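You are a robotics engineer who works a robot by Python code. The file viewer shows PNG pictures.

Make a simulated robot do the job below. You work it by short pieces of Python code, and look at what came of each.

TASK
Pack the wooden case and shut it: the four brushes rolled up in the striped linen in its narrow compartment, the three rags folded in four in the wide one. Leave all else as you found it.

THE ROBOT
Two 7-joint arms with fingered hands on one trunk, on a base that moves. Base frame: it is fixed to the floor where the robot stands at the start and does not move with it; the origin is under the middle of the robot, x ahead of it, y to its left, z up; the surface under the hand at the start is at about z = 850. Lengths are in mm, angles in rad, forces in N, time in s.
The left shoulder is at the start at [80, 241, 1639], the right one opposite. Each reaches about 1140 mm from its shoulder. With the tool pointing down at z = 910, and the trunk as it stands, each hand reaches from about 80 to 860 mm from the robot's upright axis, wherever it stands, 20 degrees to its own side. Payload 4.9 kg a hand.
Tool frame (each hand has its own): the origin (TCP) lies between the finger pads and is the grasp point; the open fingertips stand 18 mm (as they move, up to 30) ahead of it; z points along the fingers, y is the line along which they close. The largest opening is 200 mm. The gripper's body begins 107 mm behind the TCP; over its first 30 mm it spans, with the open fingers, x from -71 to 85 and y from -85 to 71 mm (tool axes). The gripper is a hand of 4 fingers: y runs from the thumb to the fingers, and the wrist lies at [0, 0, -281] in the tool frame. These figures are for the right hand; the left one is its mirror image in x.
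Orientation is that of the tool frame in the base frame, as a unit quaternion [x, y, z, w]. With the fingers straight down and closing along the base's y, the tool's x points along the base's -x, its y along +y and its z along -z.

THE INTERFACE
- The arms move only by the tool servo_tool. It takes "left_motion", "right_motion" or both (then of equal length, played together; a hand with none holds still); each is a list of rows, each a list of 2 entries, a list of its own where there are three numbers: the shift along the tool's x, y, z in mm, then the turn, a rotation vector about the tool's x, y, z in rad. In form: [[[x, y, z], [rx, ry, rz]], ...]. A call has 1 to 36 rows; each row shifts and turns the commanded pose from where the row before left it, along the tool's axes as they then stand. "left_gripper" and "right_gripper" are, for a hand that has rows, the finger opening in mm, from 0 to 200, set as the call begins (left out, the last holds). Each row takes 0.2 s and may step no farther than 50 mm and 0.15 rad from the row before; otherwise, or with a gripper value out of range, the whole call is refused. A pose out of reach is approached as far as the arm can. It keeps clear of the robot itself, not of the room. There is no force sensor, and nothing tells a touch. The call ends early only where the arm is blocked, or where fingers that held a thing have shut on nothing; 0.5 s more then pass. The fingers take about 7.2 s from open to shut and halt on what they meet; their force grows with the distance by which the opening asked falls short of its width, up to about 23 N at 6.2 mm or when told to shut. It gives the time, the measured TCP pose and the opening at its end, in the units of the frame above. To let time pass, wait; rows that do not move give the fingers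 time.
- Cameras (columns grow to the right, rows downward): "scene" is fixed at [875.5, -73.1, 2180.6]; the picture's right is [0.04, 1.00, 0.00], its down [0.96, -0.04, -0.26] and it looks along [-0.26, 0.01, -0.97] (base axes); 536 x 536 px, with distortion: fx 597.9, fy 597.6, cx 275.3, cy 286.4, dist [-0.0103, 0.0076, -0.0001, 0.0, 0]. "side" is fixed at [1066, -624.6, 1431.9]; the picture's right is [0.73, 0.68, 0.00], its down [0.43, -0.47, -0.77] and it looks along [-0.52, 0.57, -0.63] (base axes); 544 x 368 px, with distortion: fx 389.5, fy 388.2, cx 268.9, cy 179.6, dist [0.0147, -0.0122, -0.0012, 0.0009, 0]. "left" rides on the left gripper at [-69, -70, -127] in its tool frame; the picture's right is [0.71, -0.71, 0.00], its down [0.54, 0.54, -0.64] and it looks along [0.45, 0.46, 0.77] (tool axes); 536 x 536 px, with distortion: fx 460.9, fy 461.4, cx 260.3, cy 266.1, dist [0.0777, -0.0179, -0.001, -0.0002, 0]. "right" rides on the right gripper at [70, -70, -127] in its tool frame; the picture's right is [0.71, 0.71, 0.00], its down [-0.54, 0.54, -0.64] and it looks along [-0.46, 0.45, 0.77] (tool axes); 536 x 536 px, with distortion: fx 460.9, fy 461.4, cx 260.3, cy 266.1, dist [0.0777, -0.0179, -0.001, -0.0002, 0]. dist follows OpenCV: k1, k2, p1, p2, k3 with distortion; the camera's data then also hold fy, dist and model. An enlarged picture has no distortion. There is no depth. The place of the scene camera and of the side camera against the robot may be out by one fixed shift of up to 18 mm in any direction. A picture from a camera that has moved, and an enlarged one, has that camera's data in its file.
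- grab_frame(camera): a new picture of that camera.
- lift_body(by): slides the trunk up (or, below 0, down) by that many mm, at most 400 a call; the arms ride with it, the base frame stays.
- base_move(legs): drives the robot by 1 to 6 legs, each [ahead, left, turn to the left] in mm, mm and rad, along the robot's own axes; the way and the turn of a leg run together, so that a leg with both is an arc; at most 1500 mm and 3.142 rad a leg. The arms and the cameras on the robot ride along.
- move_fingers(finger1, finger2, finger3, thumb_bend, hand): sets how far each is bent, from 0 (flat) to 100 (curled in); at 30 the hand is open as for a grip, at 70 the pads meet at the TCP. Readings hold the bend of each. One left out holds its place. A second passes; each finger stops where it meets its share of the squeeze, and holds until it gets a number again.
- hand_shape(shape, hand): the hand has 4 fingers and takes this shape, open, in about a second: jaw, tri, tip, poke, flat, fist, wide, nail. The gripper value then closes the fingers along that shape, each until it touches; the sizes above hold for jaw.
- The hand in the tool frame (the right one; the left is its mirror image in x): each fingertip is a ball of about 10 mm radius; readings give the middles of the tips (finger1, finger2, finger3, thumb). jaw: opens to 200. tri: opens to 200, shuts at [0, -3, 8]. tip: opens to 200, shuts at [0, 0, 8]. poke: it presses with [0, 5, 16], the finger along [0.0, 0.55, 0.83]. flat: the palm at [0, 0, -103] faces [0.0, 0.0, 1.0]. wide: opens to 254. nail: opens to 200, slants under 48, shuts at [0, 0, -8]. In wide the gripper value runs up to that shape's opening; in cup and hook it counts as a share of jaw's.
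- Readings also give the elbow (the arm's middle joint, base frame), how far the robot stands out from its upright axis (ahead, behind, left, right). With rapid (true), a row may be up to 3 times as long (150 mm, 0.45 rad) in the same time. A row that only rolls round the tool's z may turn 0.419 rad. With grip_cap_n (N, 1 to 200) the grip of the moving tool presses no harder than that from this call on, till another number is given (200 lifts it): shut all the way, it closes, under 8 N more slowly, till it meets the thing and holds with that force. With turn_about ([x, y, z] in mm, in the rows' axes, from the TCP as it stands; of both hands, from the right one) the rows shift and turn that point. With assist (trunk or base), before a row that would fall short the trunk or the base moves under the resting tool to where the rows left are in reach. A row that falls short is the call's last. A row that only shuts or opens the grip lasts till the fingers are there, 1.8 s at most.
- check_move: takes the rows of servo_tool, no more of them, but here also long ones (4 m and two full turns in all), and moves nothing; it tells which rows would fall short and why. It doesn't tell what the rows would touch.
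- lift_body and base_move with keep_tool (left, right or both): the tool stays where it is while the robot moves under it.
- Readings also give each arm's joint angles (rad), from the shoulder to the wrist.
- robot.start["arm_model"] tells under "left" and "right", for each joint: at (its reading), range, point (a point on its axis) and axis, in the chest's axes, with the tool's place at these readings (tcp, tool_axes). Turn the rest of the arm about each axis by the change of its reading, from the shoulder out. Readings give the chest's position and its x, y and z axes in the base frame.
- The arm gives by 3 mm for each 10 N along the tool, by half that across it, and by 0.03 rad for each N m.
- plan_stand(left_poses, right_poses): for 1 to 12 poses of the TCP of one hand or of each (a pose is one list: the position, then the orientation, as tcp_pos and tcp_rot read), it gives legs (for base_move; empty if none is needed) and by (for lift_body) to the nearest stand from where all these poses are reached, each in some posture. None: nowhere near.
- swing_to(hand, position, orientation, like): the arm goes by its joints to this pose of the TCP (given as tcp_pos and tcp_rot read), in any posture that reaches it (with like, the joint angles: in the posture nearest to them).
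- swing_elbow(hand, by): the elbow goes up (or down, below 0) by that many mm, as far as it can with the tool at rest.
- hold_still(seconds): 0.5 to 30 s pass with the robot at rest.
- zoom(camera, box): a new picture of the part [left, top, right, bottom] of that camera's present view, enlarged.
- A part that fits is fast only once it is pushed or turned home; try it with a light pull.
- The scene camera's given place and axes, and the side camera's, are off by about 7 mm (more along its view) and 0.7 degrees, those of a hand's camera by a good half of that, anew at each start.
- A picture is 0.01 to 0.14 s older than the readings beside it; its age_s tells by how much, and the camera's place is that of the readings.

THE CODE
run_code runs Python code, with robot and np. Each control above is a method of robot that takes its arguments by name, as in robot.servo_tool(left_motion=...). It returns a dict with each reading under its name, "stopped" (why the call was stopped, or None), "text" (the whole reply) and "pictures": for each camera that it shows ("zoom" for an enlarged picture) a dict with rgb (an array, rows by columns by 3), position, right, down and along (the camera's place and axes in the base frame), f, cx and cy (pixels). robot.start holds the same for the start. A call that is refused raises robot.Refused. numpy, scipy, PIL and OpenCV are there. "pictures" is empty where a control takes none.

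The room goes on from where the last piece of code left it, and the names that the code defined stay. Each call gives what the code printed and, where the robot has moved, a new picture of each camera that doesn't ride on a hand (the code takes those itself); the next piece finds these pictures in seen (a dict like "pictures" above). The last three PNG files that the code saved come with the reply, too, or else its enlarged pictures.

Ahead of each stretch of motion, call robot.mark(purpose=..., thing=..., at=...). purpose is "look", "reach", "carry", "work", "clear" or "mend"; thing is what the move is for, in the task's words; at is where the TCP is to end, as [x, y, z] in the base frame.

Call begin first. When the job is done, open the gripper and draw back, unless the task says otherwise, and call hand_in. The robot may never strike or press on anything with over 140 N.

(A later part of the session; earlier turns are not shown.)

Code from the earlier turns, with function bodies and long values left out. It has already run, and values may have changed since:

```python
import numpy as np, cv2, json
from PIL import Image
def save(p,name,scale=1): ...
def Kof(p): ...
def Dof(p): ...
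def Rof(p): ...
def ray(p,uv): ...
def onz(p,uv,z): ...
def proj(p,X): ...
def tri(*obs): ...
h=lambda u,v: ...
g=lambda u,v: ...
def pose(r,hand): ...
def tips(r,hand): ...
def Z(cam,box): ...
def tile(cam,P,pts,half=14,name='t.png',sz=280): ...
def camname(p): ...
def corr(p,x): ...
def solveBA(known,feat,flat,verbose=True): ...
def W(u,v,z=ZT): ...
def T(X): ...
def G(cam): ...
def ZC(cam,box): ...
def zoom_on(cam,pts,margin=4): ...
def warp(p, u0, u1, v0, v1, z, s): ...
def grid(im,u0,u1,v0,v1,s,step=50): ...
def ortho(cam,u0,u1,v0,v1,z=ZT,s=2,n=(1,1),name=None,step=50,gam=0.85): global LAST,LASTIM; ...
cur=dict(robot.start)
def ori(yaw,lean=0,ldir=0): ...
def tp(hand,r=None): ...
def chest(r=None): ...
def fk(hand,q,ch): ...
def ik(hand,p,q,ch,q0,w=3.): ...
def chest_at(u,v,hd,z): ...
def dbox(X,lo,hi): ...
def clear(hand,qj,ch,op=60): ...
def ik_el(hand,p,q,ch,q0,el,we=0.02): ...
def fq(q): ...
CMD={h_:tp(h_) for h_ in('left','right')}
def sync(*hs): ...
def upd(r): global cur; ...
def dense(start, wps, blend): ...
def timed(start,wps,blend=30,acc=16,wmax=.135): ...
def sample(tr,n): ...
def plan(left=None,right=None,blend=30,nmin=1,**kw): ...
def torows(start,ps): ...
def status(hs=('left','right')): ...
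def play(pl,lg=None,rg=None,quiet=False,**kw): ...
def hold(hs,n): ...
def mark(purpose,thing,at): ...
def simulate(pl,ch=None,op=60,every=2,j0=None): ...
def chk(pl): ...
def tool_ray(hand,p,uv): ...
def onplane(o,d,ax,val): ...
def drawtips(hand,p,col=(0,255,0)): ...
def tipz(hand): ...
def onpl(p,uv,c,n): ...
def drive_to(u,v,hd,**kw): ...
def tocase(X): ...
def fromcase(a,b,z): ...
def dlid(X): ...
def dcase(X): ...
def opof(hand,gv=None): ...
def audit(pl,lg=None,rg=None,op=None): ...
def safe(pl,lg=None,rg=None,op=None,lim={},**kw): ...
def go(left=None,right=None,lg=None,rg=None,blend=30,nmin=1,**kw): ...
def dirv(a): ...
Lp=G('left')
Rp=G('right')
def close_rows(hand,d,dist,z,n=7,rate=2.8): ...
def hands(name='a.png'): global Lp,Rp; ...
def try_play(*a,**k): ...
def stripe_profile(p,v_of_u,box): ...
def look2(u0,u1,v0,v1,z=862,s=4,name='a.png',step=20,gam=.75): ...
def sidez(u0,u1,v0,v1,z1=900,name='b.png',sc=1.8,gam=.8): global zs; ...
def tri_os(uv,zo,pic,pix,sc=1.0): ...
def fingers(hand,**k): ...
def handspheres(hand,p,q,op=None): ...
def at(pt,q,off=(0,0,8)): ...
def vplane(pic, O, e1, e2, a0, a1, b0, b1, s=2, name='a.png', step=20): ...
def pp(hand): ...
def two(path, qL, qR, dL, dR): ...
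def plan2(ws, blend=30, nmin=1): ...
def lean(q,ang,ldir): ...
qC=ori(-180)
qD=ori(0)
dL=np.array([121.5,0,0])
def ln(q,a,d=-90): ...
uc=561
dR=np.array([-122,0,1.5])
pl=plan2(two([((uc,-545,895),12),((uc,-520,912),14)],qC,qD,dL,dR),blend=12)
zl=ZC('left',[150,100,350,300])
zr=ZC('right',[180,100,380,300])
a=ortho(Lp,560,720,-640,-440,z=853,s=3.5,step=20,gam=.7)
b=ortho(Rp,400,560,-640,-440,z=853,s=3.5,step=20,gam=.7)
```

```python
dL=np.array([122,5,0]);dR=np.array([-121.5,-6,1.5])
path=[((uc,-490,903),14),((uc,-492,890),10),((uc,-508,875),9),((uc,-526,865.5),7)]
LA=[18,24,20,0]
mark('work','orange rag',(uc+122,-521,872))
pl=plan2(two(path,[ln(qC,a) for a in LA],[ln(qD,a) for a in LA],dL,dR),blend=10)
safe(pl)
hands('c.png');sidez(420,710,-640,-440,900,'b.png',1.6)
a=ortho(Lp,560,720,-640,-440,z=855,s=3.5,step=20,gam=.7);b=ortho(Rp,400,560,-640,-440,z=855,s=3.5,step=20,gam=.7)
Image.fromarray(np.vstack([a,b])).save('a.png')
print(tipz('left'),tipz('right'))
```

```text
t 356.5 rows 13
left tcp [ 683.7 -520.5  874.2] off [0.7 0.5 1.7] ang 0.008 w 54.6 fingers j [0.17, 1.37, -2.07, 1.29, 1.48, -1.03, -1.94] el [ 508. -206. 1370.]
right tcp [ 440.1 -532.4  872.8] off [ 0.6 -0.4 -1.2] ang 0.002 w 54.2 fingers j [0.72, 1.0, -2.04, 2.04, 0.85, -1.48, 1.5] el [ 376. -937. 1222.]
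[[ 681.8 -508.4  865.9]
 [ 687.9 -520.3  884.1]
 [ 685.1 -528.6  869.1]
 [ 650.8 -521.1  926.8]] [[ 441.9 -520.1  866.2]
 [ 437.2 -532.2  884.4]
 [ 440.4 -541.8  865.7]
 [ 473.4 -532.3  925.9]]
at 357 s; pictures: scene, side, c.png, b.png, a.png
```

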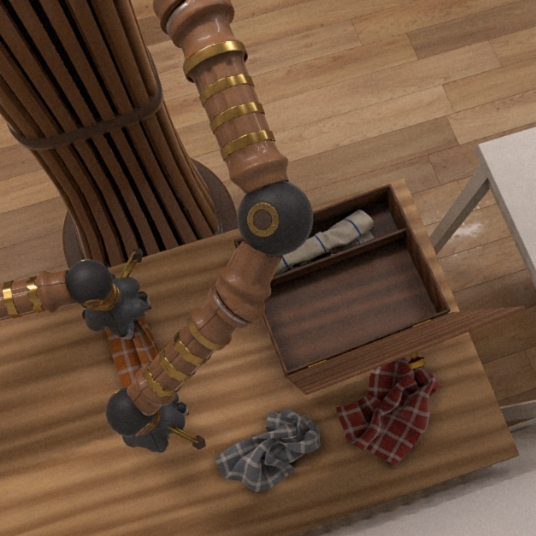

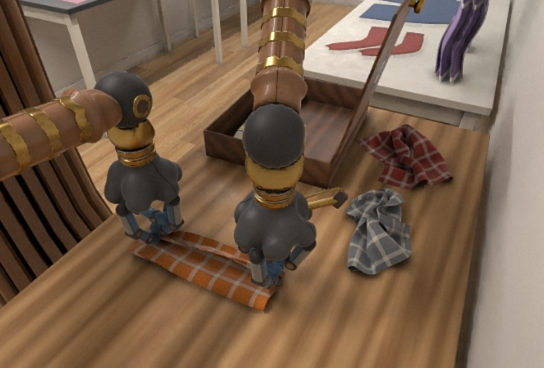

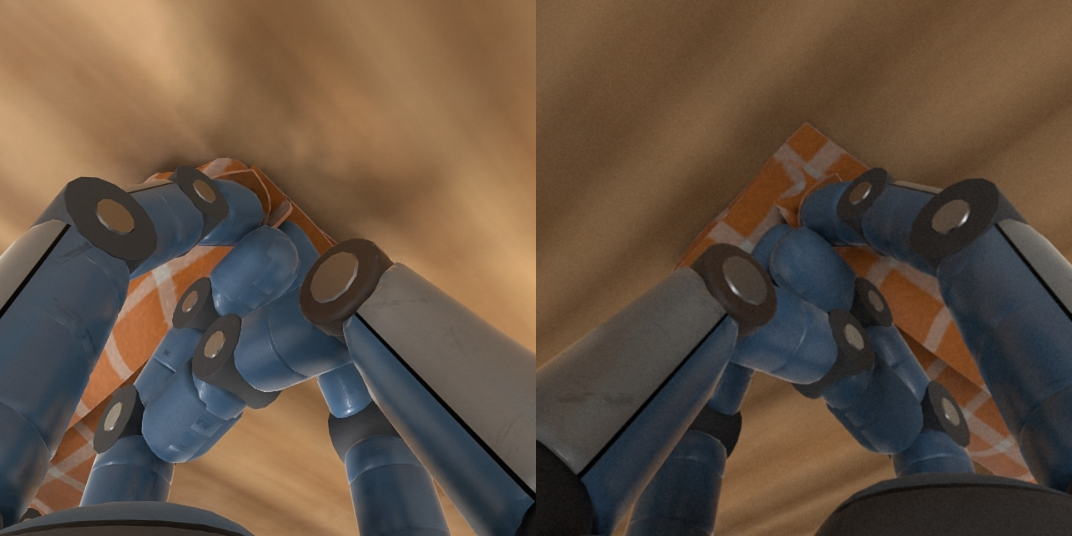

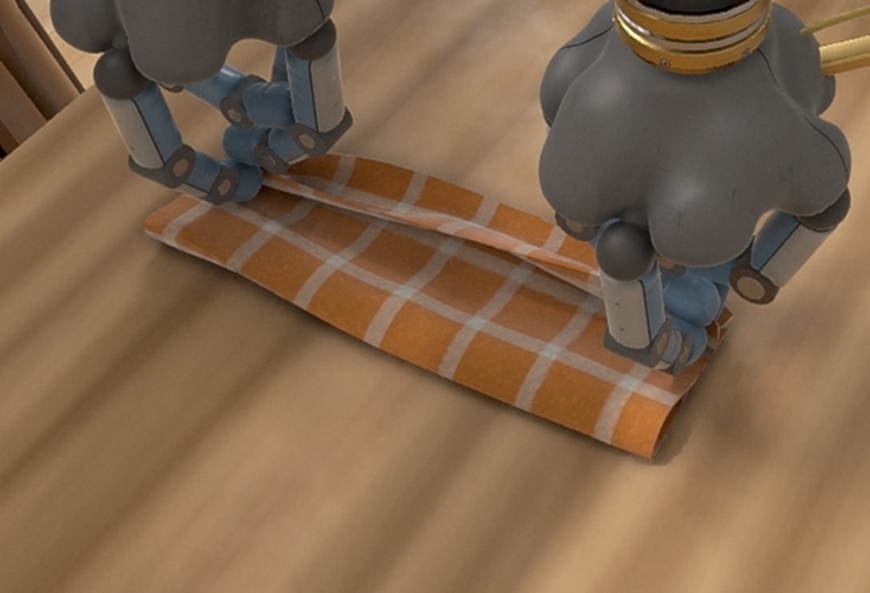

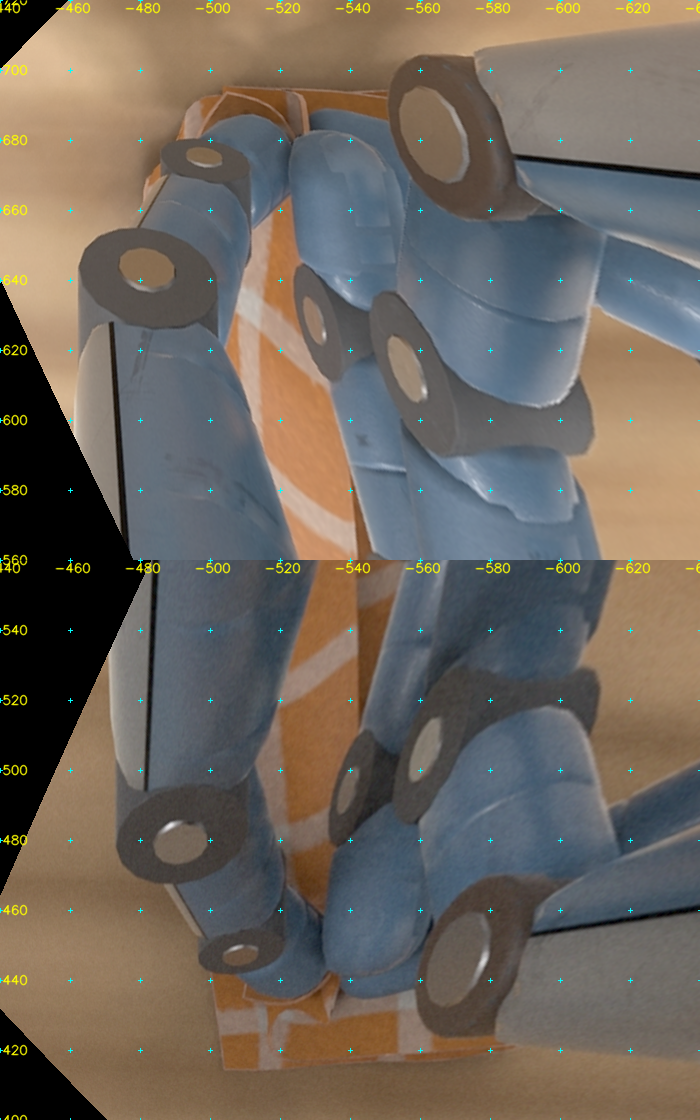

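```python
fingers('left',finger1=70,finger3=59);fingers('right',finger1=70,finger3=59)
play(hold(['left','right'],3))
print(tipz('left'),tipz('right'))
hands('c.png');sidez(420,710,-640,-440,900,'b.png',1.6)
a=ortho(Lp,560,720,-640,-440,z=855,s=3.5,step=20,gam=.7);b=ortho(Rp,400,560,-640,-440,z=855,s=3.5,step=20,gam=.7)
Image.fromarray(np.vstack([a,b])).save('a.png')
```

```text
left 357.8 [[-9.0, 1.5, 7.9], [-0.4, -3.5, -9.9], [28.5, 0.7, 6.9], [0.6, 32.5, -52.9]] [70.0, 78.0, 63.0, 100.0] None
right 359.2 [[9.1, 0.7, 8.1], [-0.1, -2.8, -10.6], [-28.0, -0.2, 7.0], [0.1, 33.2, -53.2]] [70.0, 79.0, 63.0, 100.0] None
t 360.3 rows 3
left tcp [ 683.7 -520.6  873.7] off [0.7 0.4 1.2] ang 0.007 w 54.2 fingers j [0.17, 1.37, -2.07, 1.29, 1.48, -1.03, -1.94] el [ 508. -206. 1370.]
right tcp [ 440.2 -532.4  873. ] off [ 0.7 -0.4 -1. ] ang 0.003 w 54.8 fingers j [0.72, 1.0, -2.04, 2.04, 0.85, -1.48, 1.5] el [ 376. -937. 1222.]
[[ 682.2 -511.6  865.8]
 [ 686.4 -519.9  885. ]
 [ 683.8 -558.3  866.1]
 [ 650.8 -521.2  926.4]] [[ 440.9 -523.3  864.9]
 [ 436.4 -532.3  883.3]
 [ 440.7 -569.7  865.2]
 [ 473.6 -532.3  926.1]]
at 360 s; pictures: scene, side, c.png, b.png, a.png
```

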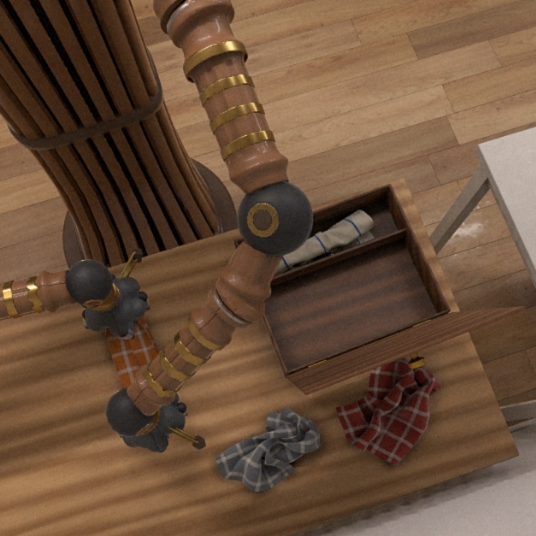

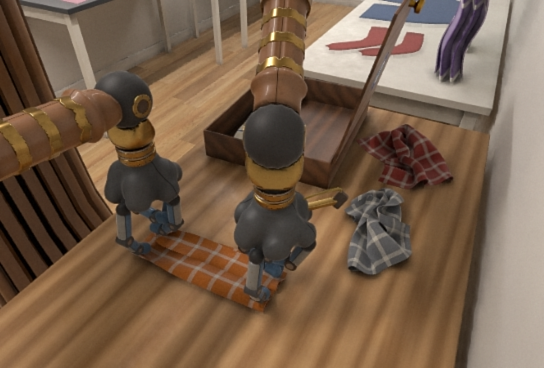

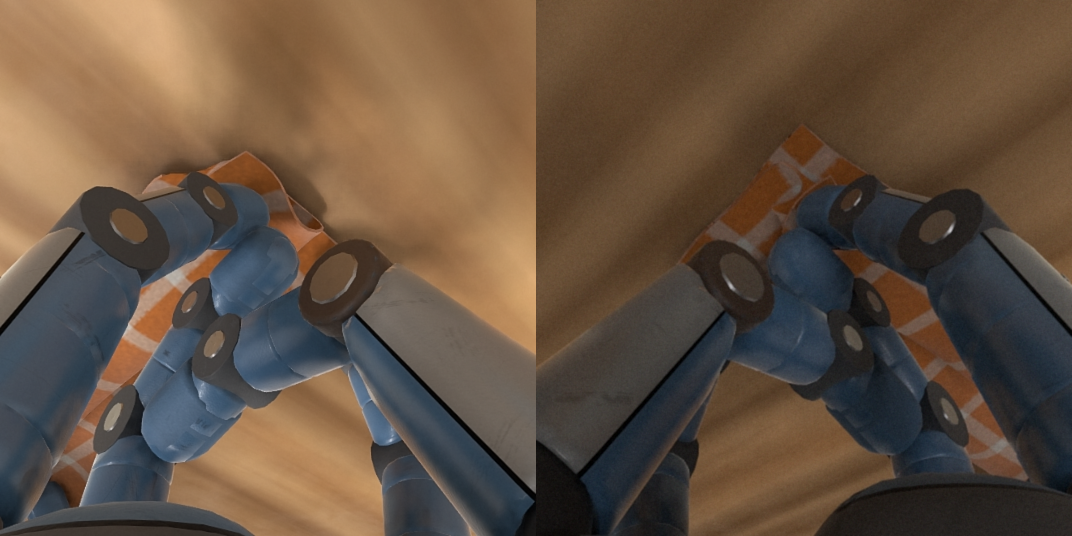

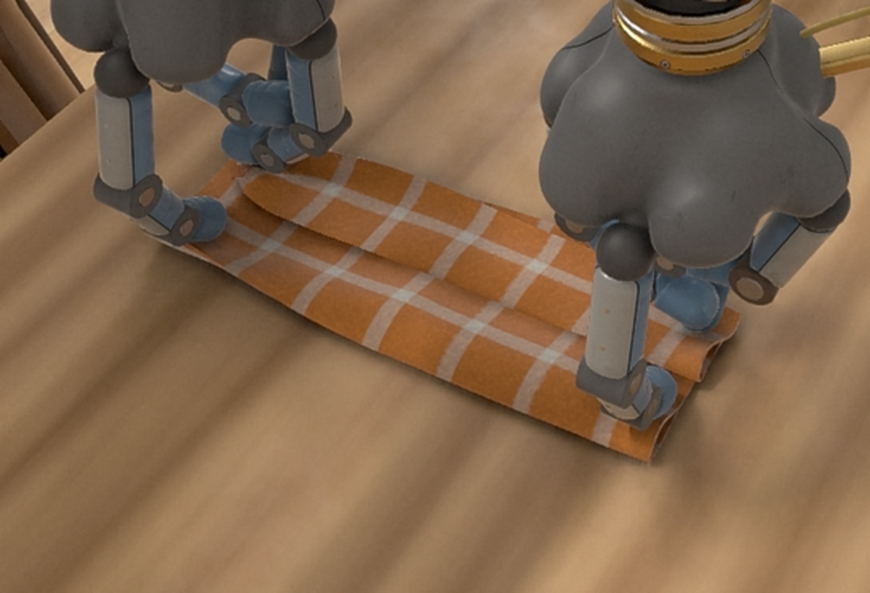

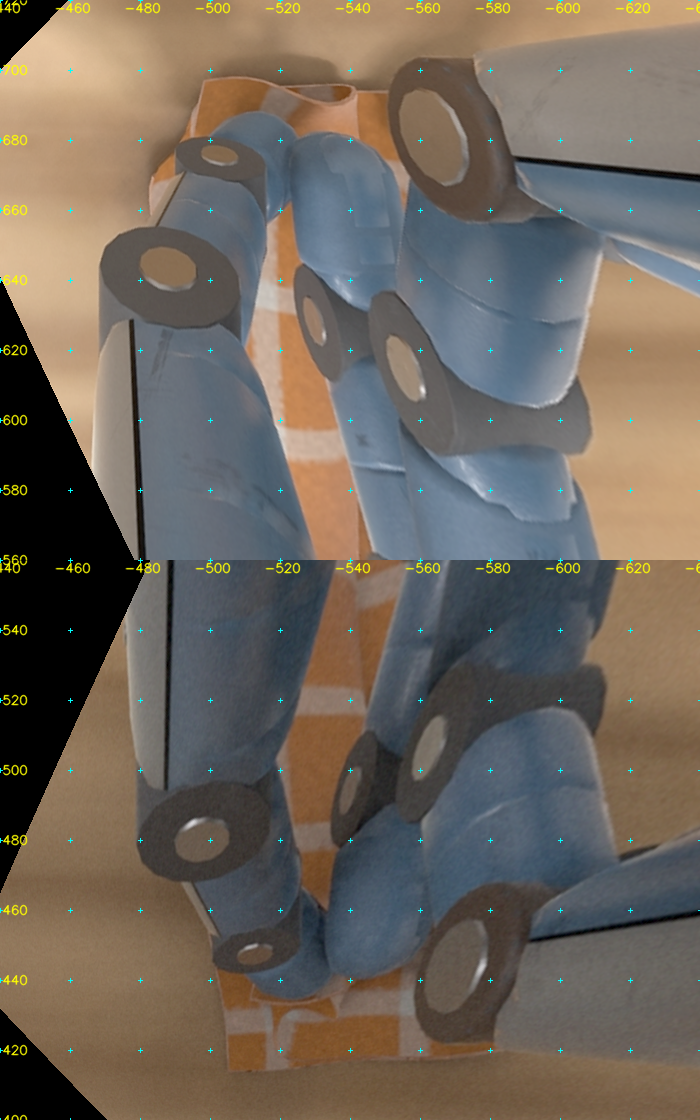

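```python
mark('mend','orange rag',CMD['left'][0]+[0,0,-3])
go(left=[(CMD['left'][0]+[0,0,-2.5],qC,5)],right=[(CMD['right'][0]+[0,0,-3],qD,5)])
fingers('left',finger1=51);fingers('right',finger1=51)
play(hold(['left','right'],7))
print(tipz('left'),tipz('right'))
hands('c.png');sidez(420,710,-640,-440,900,'b.png',1.6)
a=ortho(Lp,560,720,-640,-420,z=855,s=3.5,step=20,gam=.7);b=ortho(Rp,400,560,-640,-420,z=855,s=3.5,step=20,gam=.7)
Image.fromarray(np.vstack([a,b])).save('a.png')
```

```text
t 361.0 rows 1
left tcp [ 683.8 -520.2  872.7] off [0.8 0.8 2.7] ang 0.009 w 54.4 fingers j [0.16, 1.36, -2.07, 1.28, 1.48, -1.03, -1.94] el [ 508. -207. 1369.]
right tcp [ 440.2 -531.3  871.8] off [0.7 0.7 0.8] ang 0.002 w 54.2 fingers j [0.72, 1.0, -2.04, 2.04, 0.85, -1.47, 1.5] el [ 375. -937. 1221.]
left 362.3 [[-20.5, -0.4, 4.5], [-0.7, -2.8, -11.3], [37.7, -0.1, 7.6], [0.6, 32.5, -52.9]] [67.0, 79.0, 59.0, 100.0] None
right 363.7 [[19.3, 1.0, 3.9], [0.3, -3.4, -10.4], [-36.0, 0.5, 8.4], [0.1, 33.2, -53.2]] [68.0, 78.0, 60.0, 100.0] None
t 365.7 rows 7
left tcp [ 683.9 -521.1  871.1] off [ 0.9 -0.1  1.1] ang 0.007 w 75.2 fingers j [0.17, 1.36, -2.07, 1.28, 1.48, -1.03, -1.95] el [ 507. -207. 1368.]
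right tcp [ 440.  -532.9  870.3] off [ 0.5 -0.9 -0.7] ang 0.006 w 74.3 fingers j [0.72, 1.0, -2.04, 2.03, 0.85, -1.48, 1.5] el [ 376. -936. 1221.]
[[ 684.2 -464.4  863.7]
 [ 687.1 -520.2  882.4]
 [ 684.  -558.8  863.6]
 [ 651.  -521.6  923.8]] [[ 440.  -476.2  861.2]
 [ 437.3 -532.7  880.4]
 [ 440.5 -569.   862.1]
 [ 473.2 -532.5  923.5]]
at 366 s; pictures: scene, side, c.png, b.png, a.png
```

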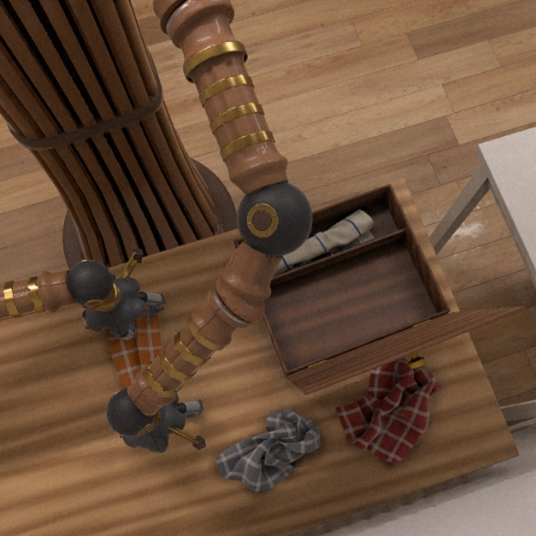

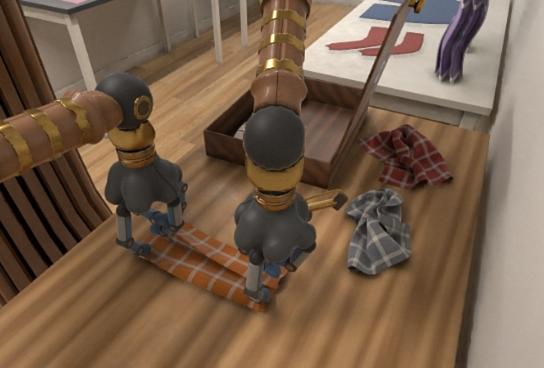

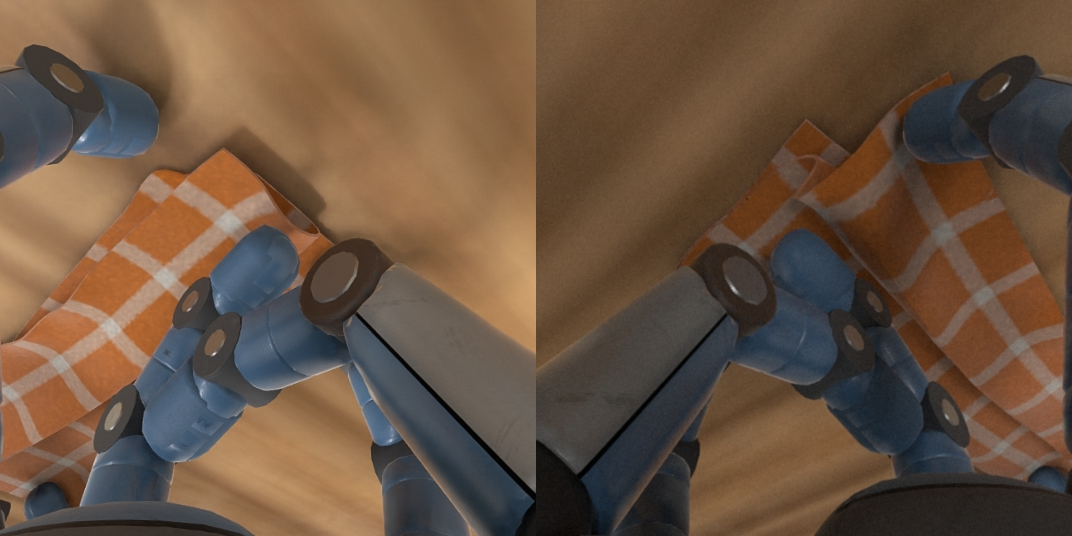

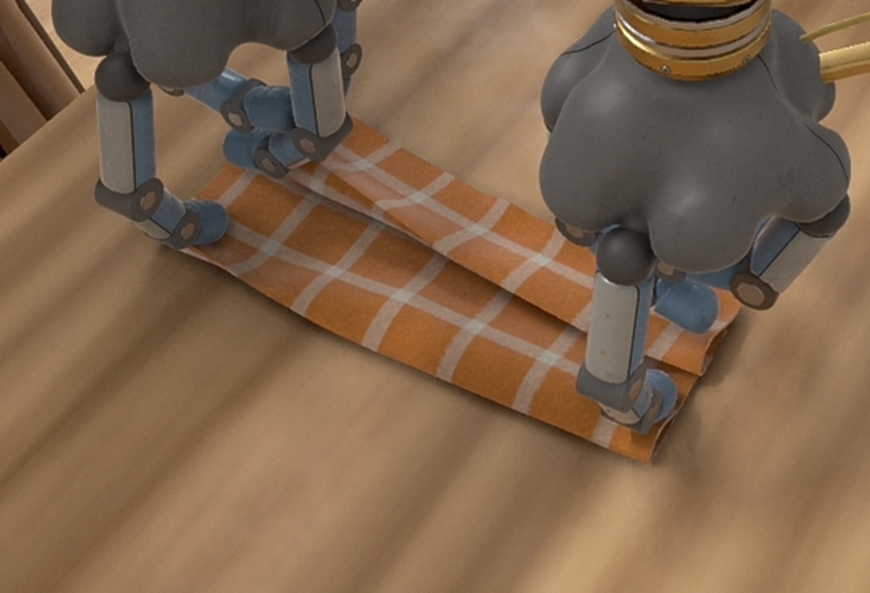

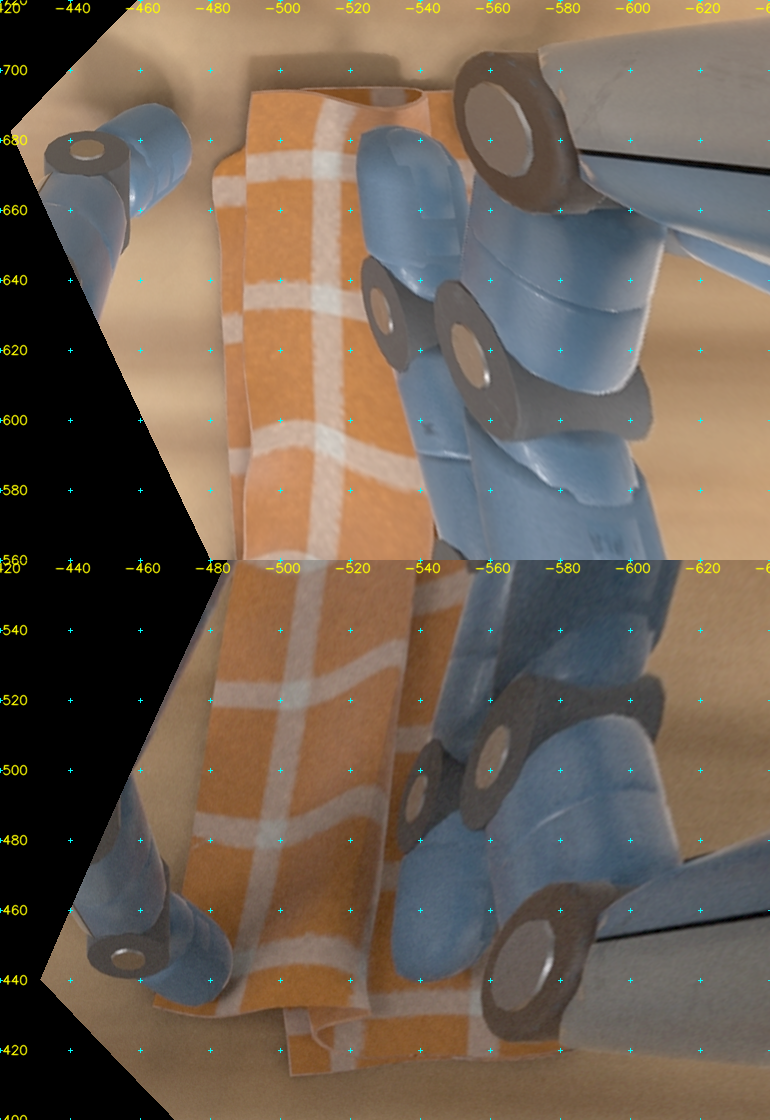

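```python
mark('mend','orange rag',(660,-524,868))
qt=lean(qC,3,90)
go(left=[(at((672,-523,880),qt),qt,10)])
fingers('left',finger1=68,finger3=60)
go(left=[(at((660,-523,860.3),qt),qt,7)])
print(tipz('left'))
fingers('left',finger1=46);fingers('right',finger1=42)
play(hold(['left','right'],8))
print(tipz('left'),tipz('right'))
hands('c.png');sidez(420,710,-640,-440,900,'b.png',1.6)
a=ortho(Lp,560,720,-640,-420,z=855,s=3.5,step=20,gam=.7);b=ortho(Rp,400,560,-640,-420,z=855,s=3.5,step=20,gam=.7)
Image.fromarray(np.vstack([a,b])).save('a.png')
```

```text
t 367.7 rows 3
left tcp [ 672.7 -522.8  887.8] off [ 0.7 -0.2 -0.2] ang 0.006 w 74.5 fingers j [0.21, 1.38, -2.06, 1.37, 1.48, -1.0, -1.92] el [ 507. -185. 1378.]
left 369.0 [[-38.7, -0.4, 12.6], [-0.6, -2.6, -10.5], [35.5, 0.2, 8.1], [0.4, 33.5, -53.0]] [57.0, 79.0, 60.0, 100.0] None
t 370.3 rows 4
left tcp [ 661.5 -522.4  871.5] off [1.5 0.2 3.2] ang 0.008 w 54.6 fingers j [0.22, 1.36, -2.08, 1.38, 1.44, -0.99, -1.9] el [ 504. -185. 1368.]
[[ 662.5 -510.9  864. ]
 [ 664.6 -521.4  882.6]
 [ 661.4 -558.2  865.2]
 [ 627.7 -520.1  924.2]]
left 371.6 [[-24.5, 0.5, 3.8], [-0.4, -3.1, -11.1], [34.1, -0.3, 7.3], [0.4, 33.5, -53.0]] [65.0, 79.0, 60.0, 100.0] None
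right 373.0 [[81.1, 0.1, 8.6], [0.0, -2.0, -9.8], [-36.0, 0.5, 8.4], [0.4, 33.9, -53.0]] [42.0, 78.0, 60.0, 100.0] None
t 374.8 rows 8
left tcp [ 660.5 -523.3  871.9] off [ 0.5 -0.8  3.6] ang 0.012 w 75.6 fingers j [0.21, 1.36, -2.08, 1.37, 1.45, -1.0, -1.9] el [ 505. -188. 1368.]
right tcp [ 439.8 -533.   870.4] off [ 0.3 -1.  -0.6] ang 0.006 w 91.3 fingers j [0.71, 1.0, -2.04, 2.03, 0.85, -1.48, 1.5] el [ 376. -936. 1222.]
[[ 660.  -463.9  863.5]
 [ 663.5 -522.7  883.5]
 [ 660.8 -557.7  866. ]
 [ 626.9 -521.6  924.8]] [[ 439.9 -451.9  861.3]
 [ 437.8 -532.9  880.2]
 [ 440.3 -569.   862.2]
 [ 474.1 -533.2  925.1]]
at 375 s; pictures: scene, side, c.png, b.png, a.png
```

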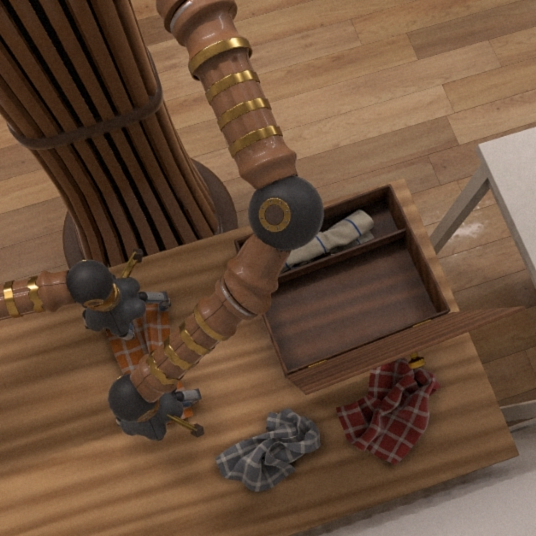

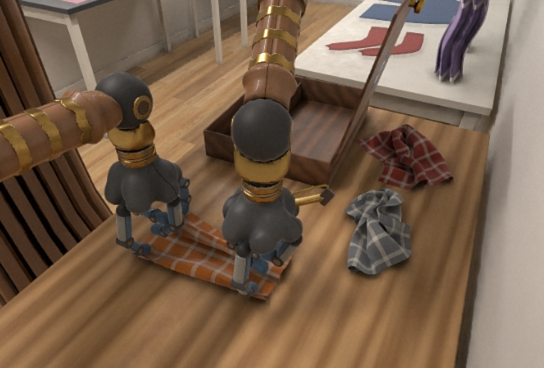

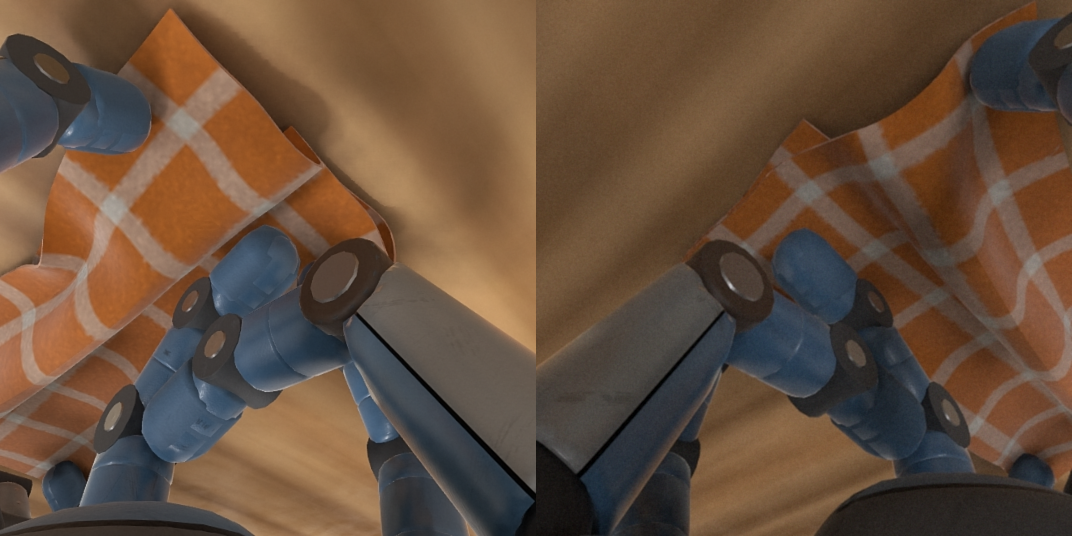

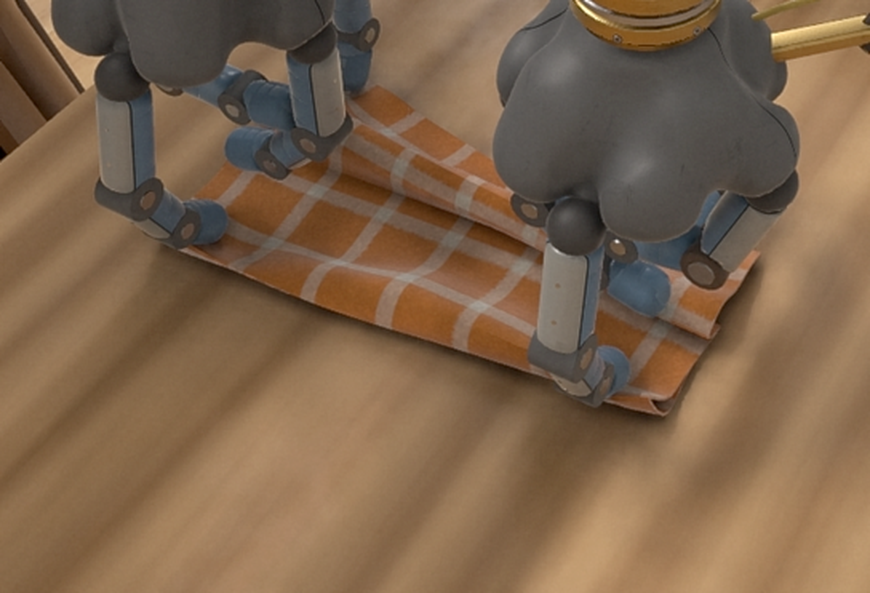

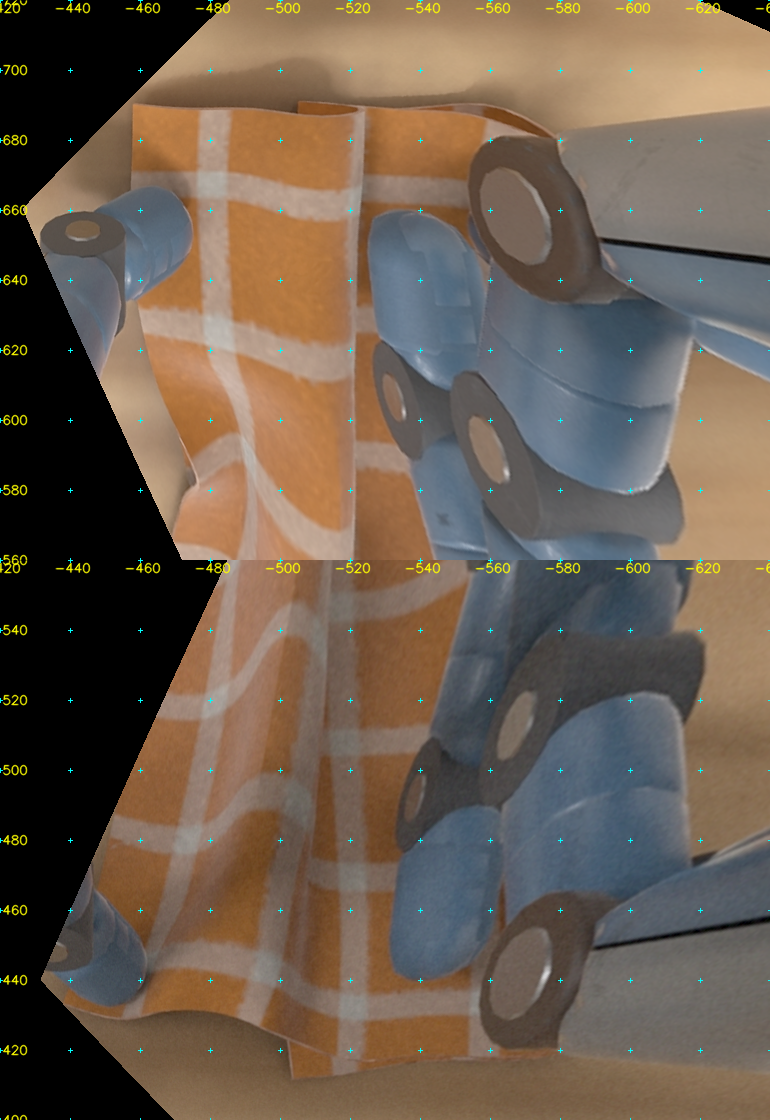

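```python
mark('mend','orange rag',(676,-548,900))
go(left=[(at((661,-524,880),qt),qt,10),(at((674,-546,895),qC),qC,12)],right=[(at((439,-533,880),qD),qD,10),(at((433,-546,897),qD),qD,12)],blend=10)
fingers('left',finger1=63,finger3=63);fingers('right',finger1=63,finger3=63)
hands('c.png');sidez(620,710,-620,-440,900,'b.png',1.6)
a=ortho(Lp,600,720,-640,-420,z=857,s=4,step=20,gam=.7);b=ortho(Rp,390,510,-640,-420,z=857,s=4,step=20,gam=.7)
Image.fromarray(np.vstack([a,b])).save('a.png')
```

```text
t 376.4 rows 5
left tcp [ 674.6 -547.2  903.4] off [ 0.6 -1.2  0.4] ang 0.003 w 83.4 fingers j [0.14, 1.4, -2.04, 1.33, 1.5, -1.07, -1.89] el [ 512. -217. 1386.]
right tcp [ 433.5 -546.6  903.4] off [ 0.5 -0.6 -1.6] ang 0.002 w 91.1 fingers j [0.76, 1.03, -2.02, 2.12, 0.88, -1.52, 1.52] el [ 373. -954. 1233.]
left 377.6 [[-47.9, 0.3, 11.9], [-0.6, -3.0, -9.8], [27.4, -0.1, 8.6], [0.4, 33.5, -53.0]] [54.0, 78.0, 63.0, 100.0] None
right 378.9 [[53.2, 0.6, 12.1], [0.0, -2.0, -9.8], [-26.3, -0.4, 8.0], [0.7, 33.4, -52.1]] [52.0, 78.0, 63.0, 100.0] None
at 379 s; pictures: scene, side, c.png, b.png, a.png
```

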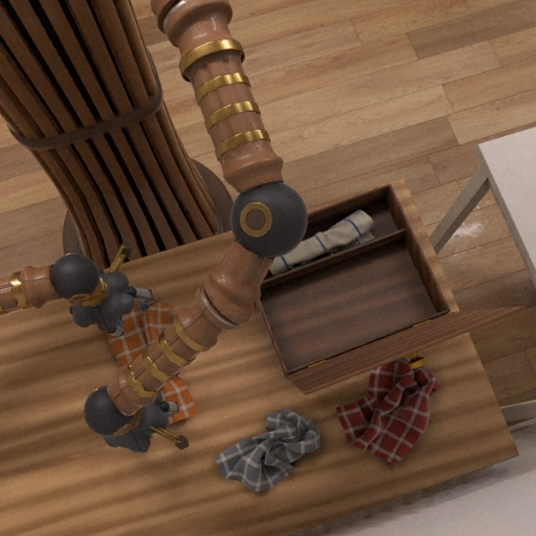

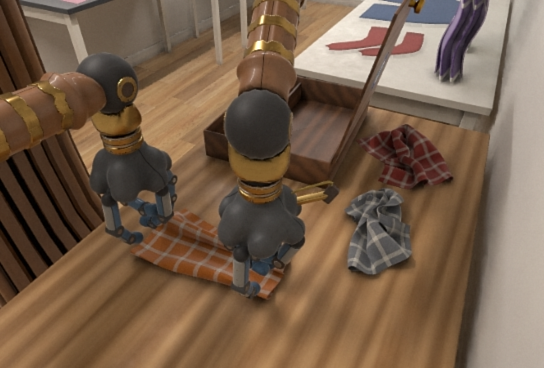

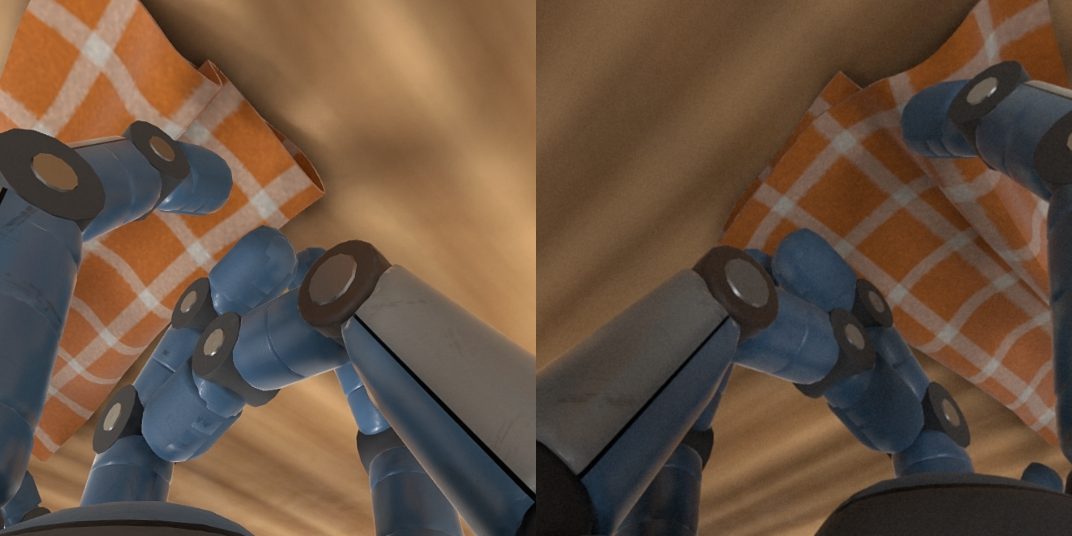

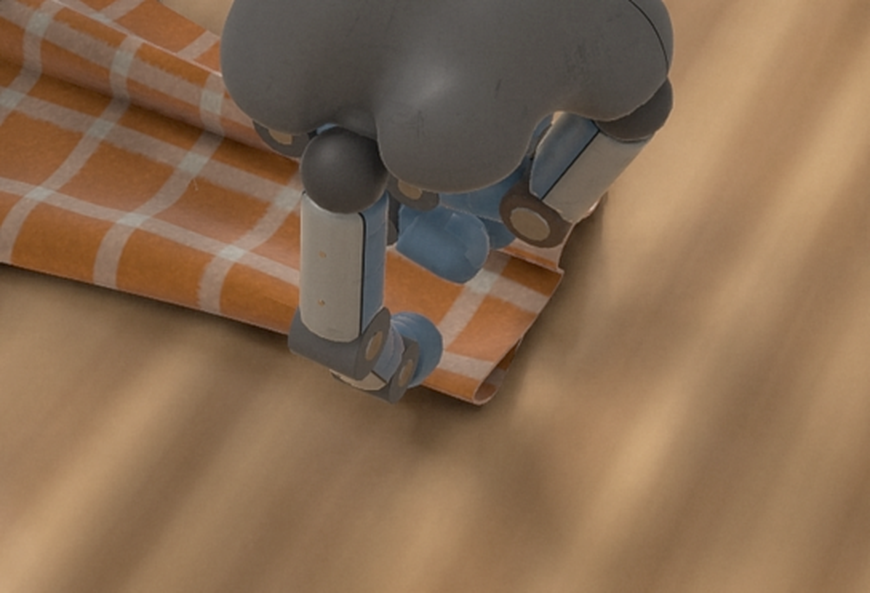

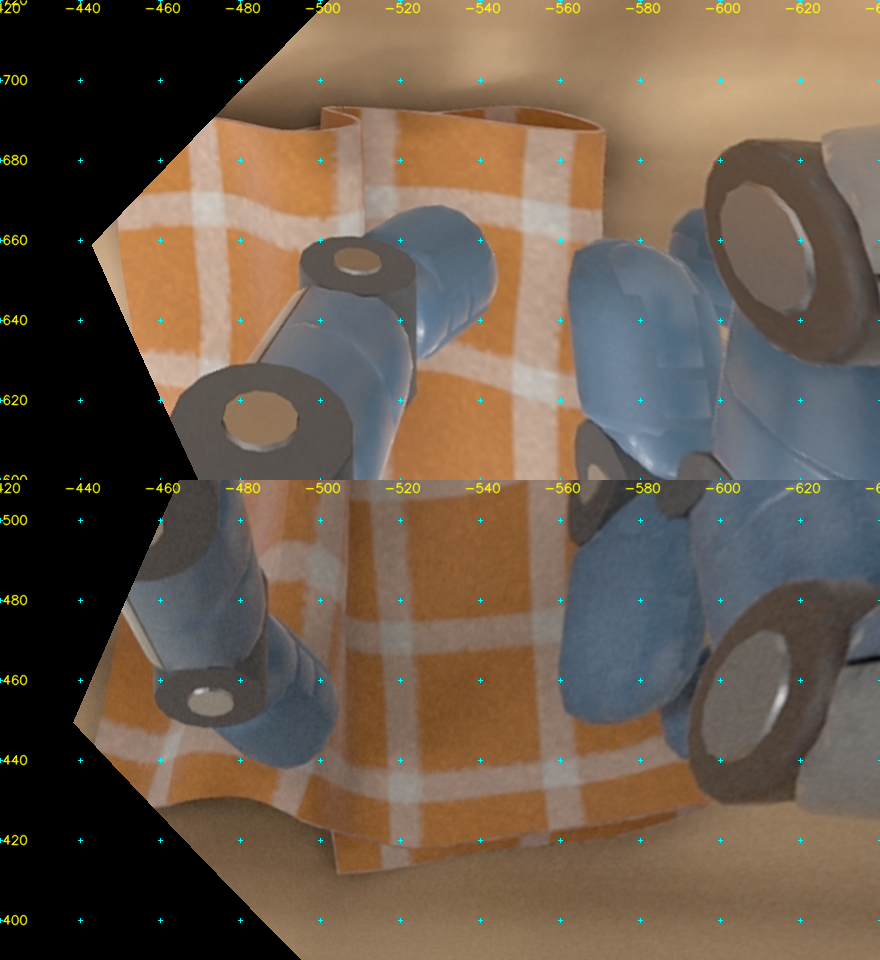

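```python
mark('reach','orange rag',(676,-541,870))
go(left=[(at((675.5,-540,861.3),qC),qC,7)],right=[(at((434,-547.5,862.3),qD),qD,7)])
print(tipz('left'),tipz('right'))
fingers('left',finger1=74,finger3=74);fingers('right',finger1=74,finger3=74)
play(hold(['left','right'],2));print(cur['left_fingertips'],cur['right_fingertips'])
zl=ZC('left',[150,100,380,330]); zr=ZC('right',[160,100,390,330])
save(np.hstack([(255*(z['rgb']/255.)**.65).astype(np.uint8) for z in (zl,zr)]),'c.png',1.5)
sidez(420,710,-640,-440,900,'b.png',1.6)
```

```text
t 380.4 rows 5
left tcp [ 676.4 -539.9  870.7] off [0.9 0.1 1.4] ang 0.004 w 58.0 fingers j [0.13, 1.36, -2.07, 1.27, 1.49, -1.04, -1.93] el [ 507. -222. 1366.]
right tcp [ 434.3 -548.   870.6] off [ 0.3 -0.5  0.3] ang 0.002 w 59.2 fingers j [0.76, 1.01, -2.07, 2.06, 0.84, -1.47, 1.49] el [ 367. -951. 1224.]
[[ 674.8 -513.4  864.5]
 [ 679.7 -539.   880.9]
 [ 676.5 -567.3  862. ]
 [ 642.7 -540.5  923.6]] [[ 434.4 -521.2  862.6]
 [ 431.1 -548.6  881.7]
 [ 433.9 -574.3  862.6]
 [ 467.1 -548.1  923.7]]
left 381.7 [[-10.3, -0.2, 5.6], [-1.0, -3.4, -10.2], [12.9, 0.8, 7.8], [0.4, 33.5, -53.0]] [71.0, 79.0, 69.0, 100.0] None
right 383.0 [[9.6, 0.0, 6.2], [-0.2, -3.4, -11.1], [-9.4, 1.2, 6.0], [-0.1, 32.7, -53.2]] [70.0, 79.0, 71.0, 100.0] None
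t 383.9 rows 2
left tcp [ 676.2 -540.4  870. ] off [ 0.7 -0.4  0.7] ang 0.002 w 53.3 fingers j [0.13, 1.36, -2.06, 1.27, 1.49, -1.04, -1.92] el [ 507. -222. 1366.]
right tcp [ 434.6 -548.1  869.7] off [ 0.6 -0.6 -0.6] ang 0.003 w 54.0 fingers j [0.76, 1.0, -2.07, 2.06, 0.84, -1.47, 1.49] el [ 367. -951. 1224.]
[[-10.3, -0.2, 5.6], [-1.0, -3.4, -10.2], [12.3, 0.3, 7.4], [0.4, 33.5, -53.0]] [[10.1, -0.2, 7.1], [-0.2, -3.4, -11.1], [-9.4, 1.2, 6.0], [-0.1, 32.7, -53.2]]
at 384 s; pictures: scene, side, c.png, b.png
```

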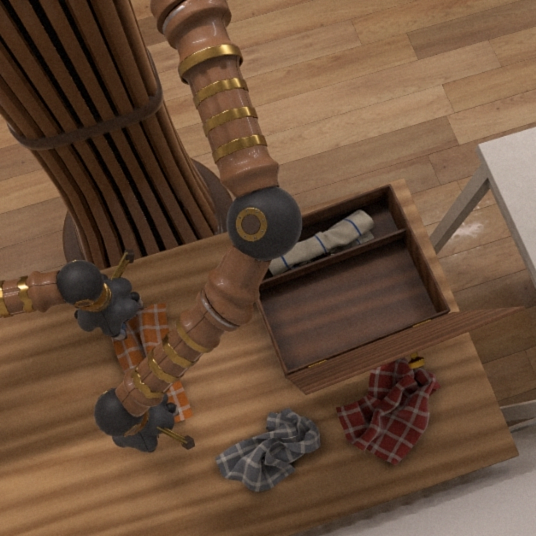

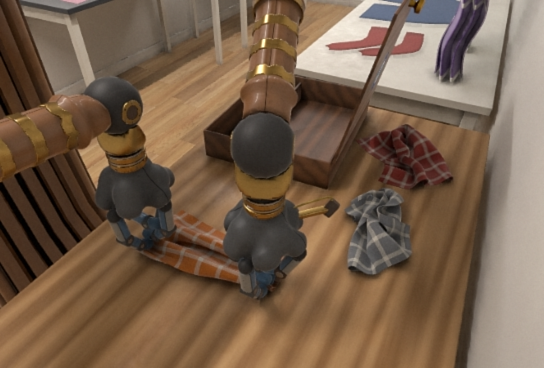

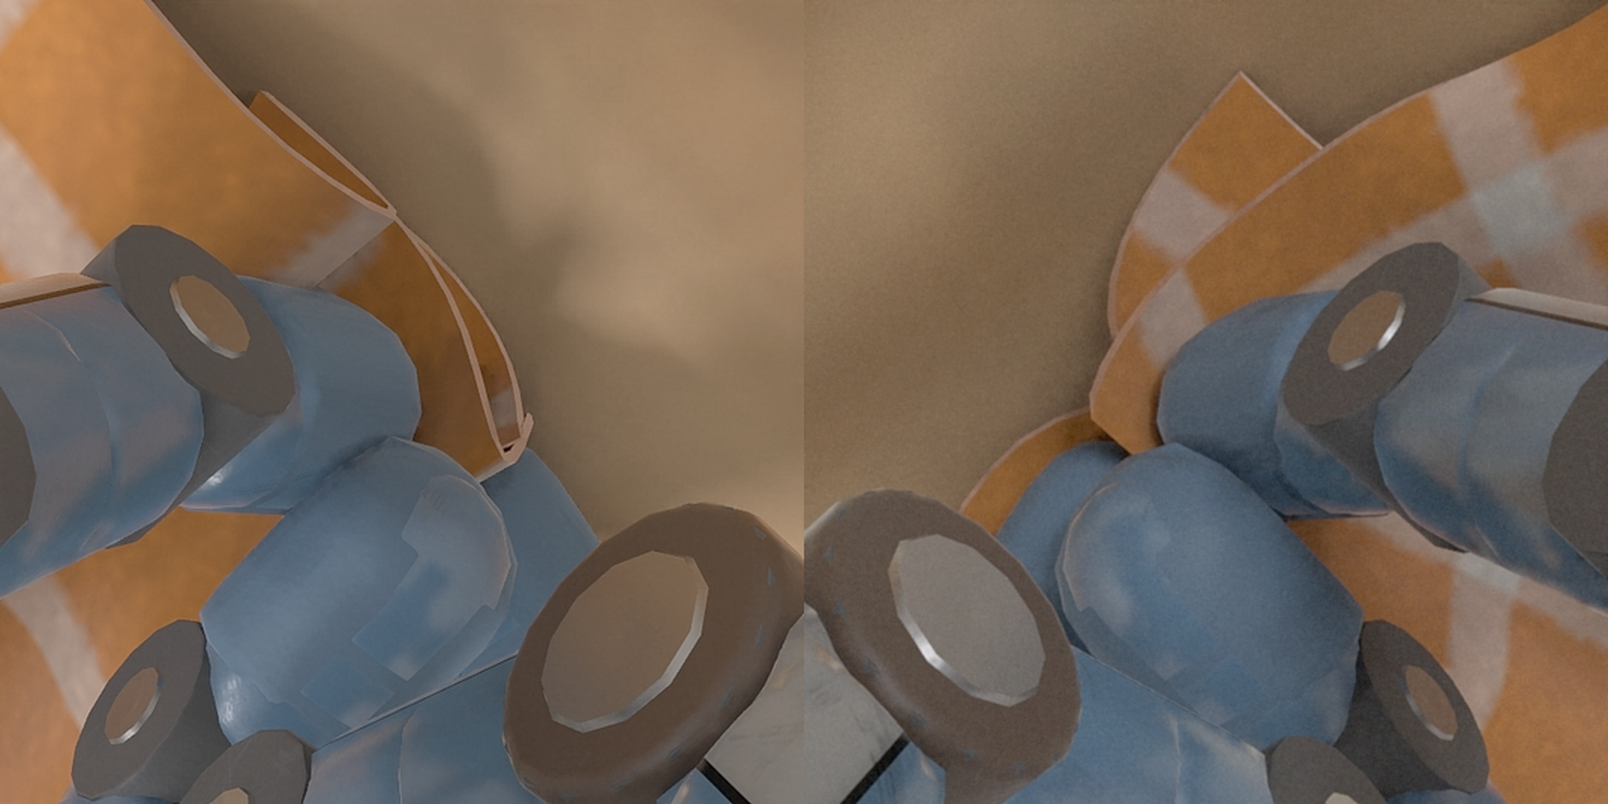

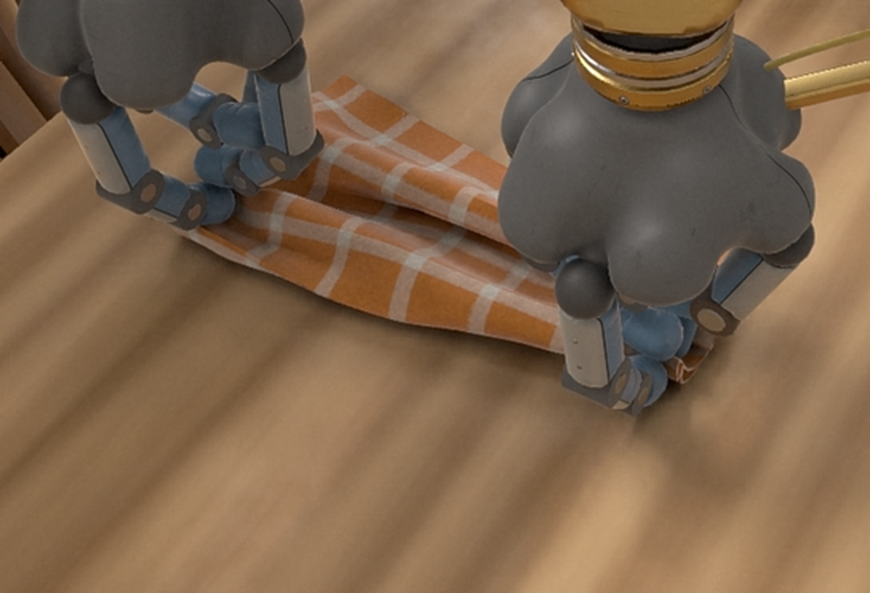

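```python
dL=np.array([121.5,0,0]);dR=np.array([-121.5,0,2])
mark('work','orange rag',(676,-450,1030))
safe(plan2(two([((555.5,-535,910),18),((555.5,-450,1025),28)],qC,qD,dL,dR)))
print(cur['left_fingertips'],cur['right_fingertips'])
hands('c.png');sidez(410,710,-480,-420,1040,'b.png',1.8)
```

```text
t 387.2 rows 10
left tcp [ 677.3 -449.8 1031.4] off [ 0.3  0.2 -0.6] ang 0.002 w 53.8 fingers j [0.39, 1.61, -1.98, 1.62, 1.58, -1.15, -1.92] el [ 502. -109. 1481.]
right tcp [ 434.6 -450.  1031.8] off [ 0.6 -0.  -2.2] ang 0.002 w 53.3 fingers j [0.46, 1.07, -1.7, 2.16, 1.08, -1.75, 1.7] el [ 444. -861. 1262.]
[[-10.3, -0.2, 5.6], [-1.0, -3.4, -10.2], [12.3, 0.3, 7.4], [0.4, 33.5, -53.0]] [[10.1, -0.2, 7.1], [-0.2, -3.4, -11.1], [-9.8, 1.4, 6.4], [-0.1, 32.7, -53.2]]
at 387 s; pictures: scene, side, c.png, b.png
```

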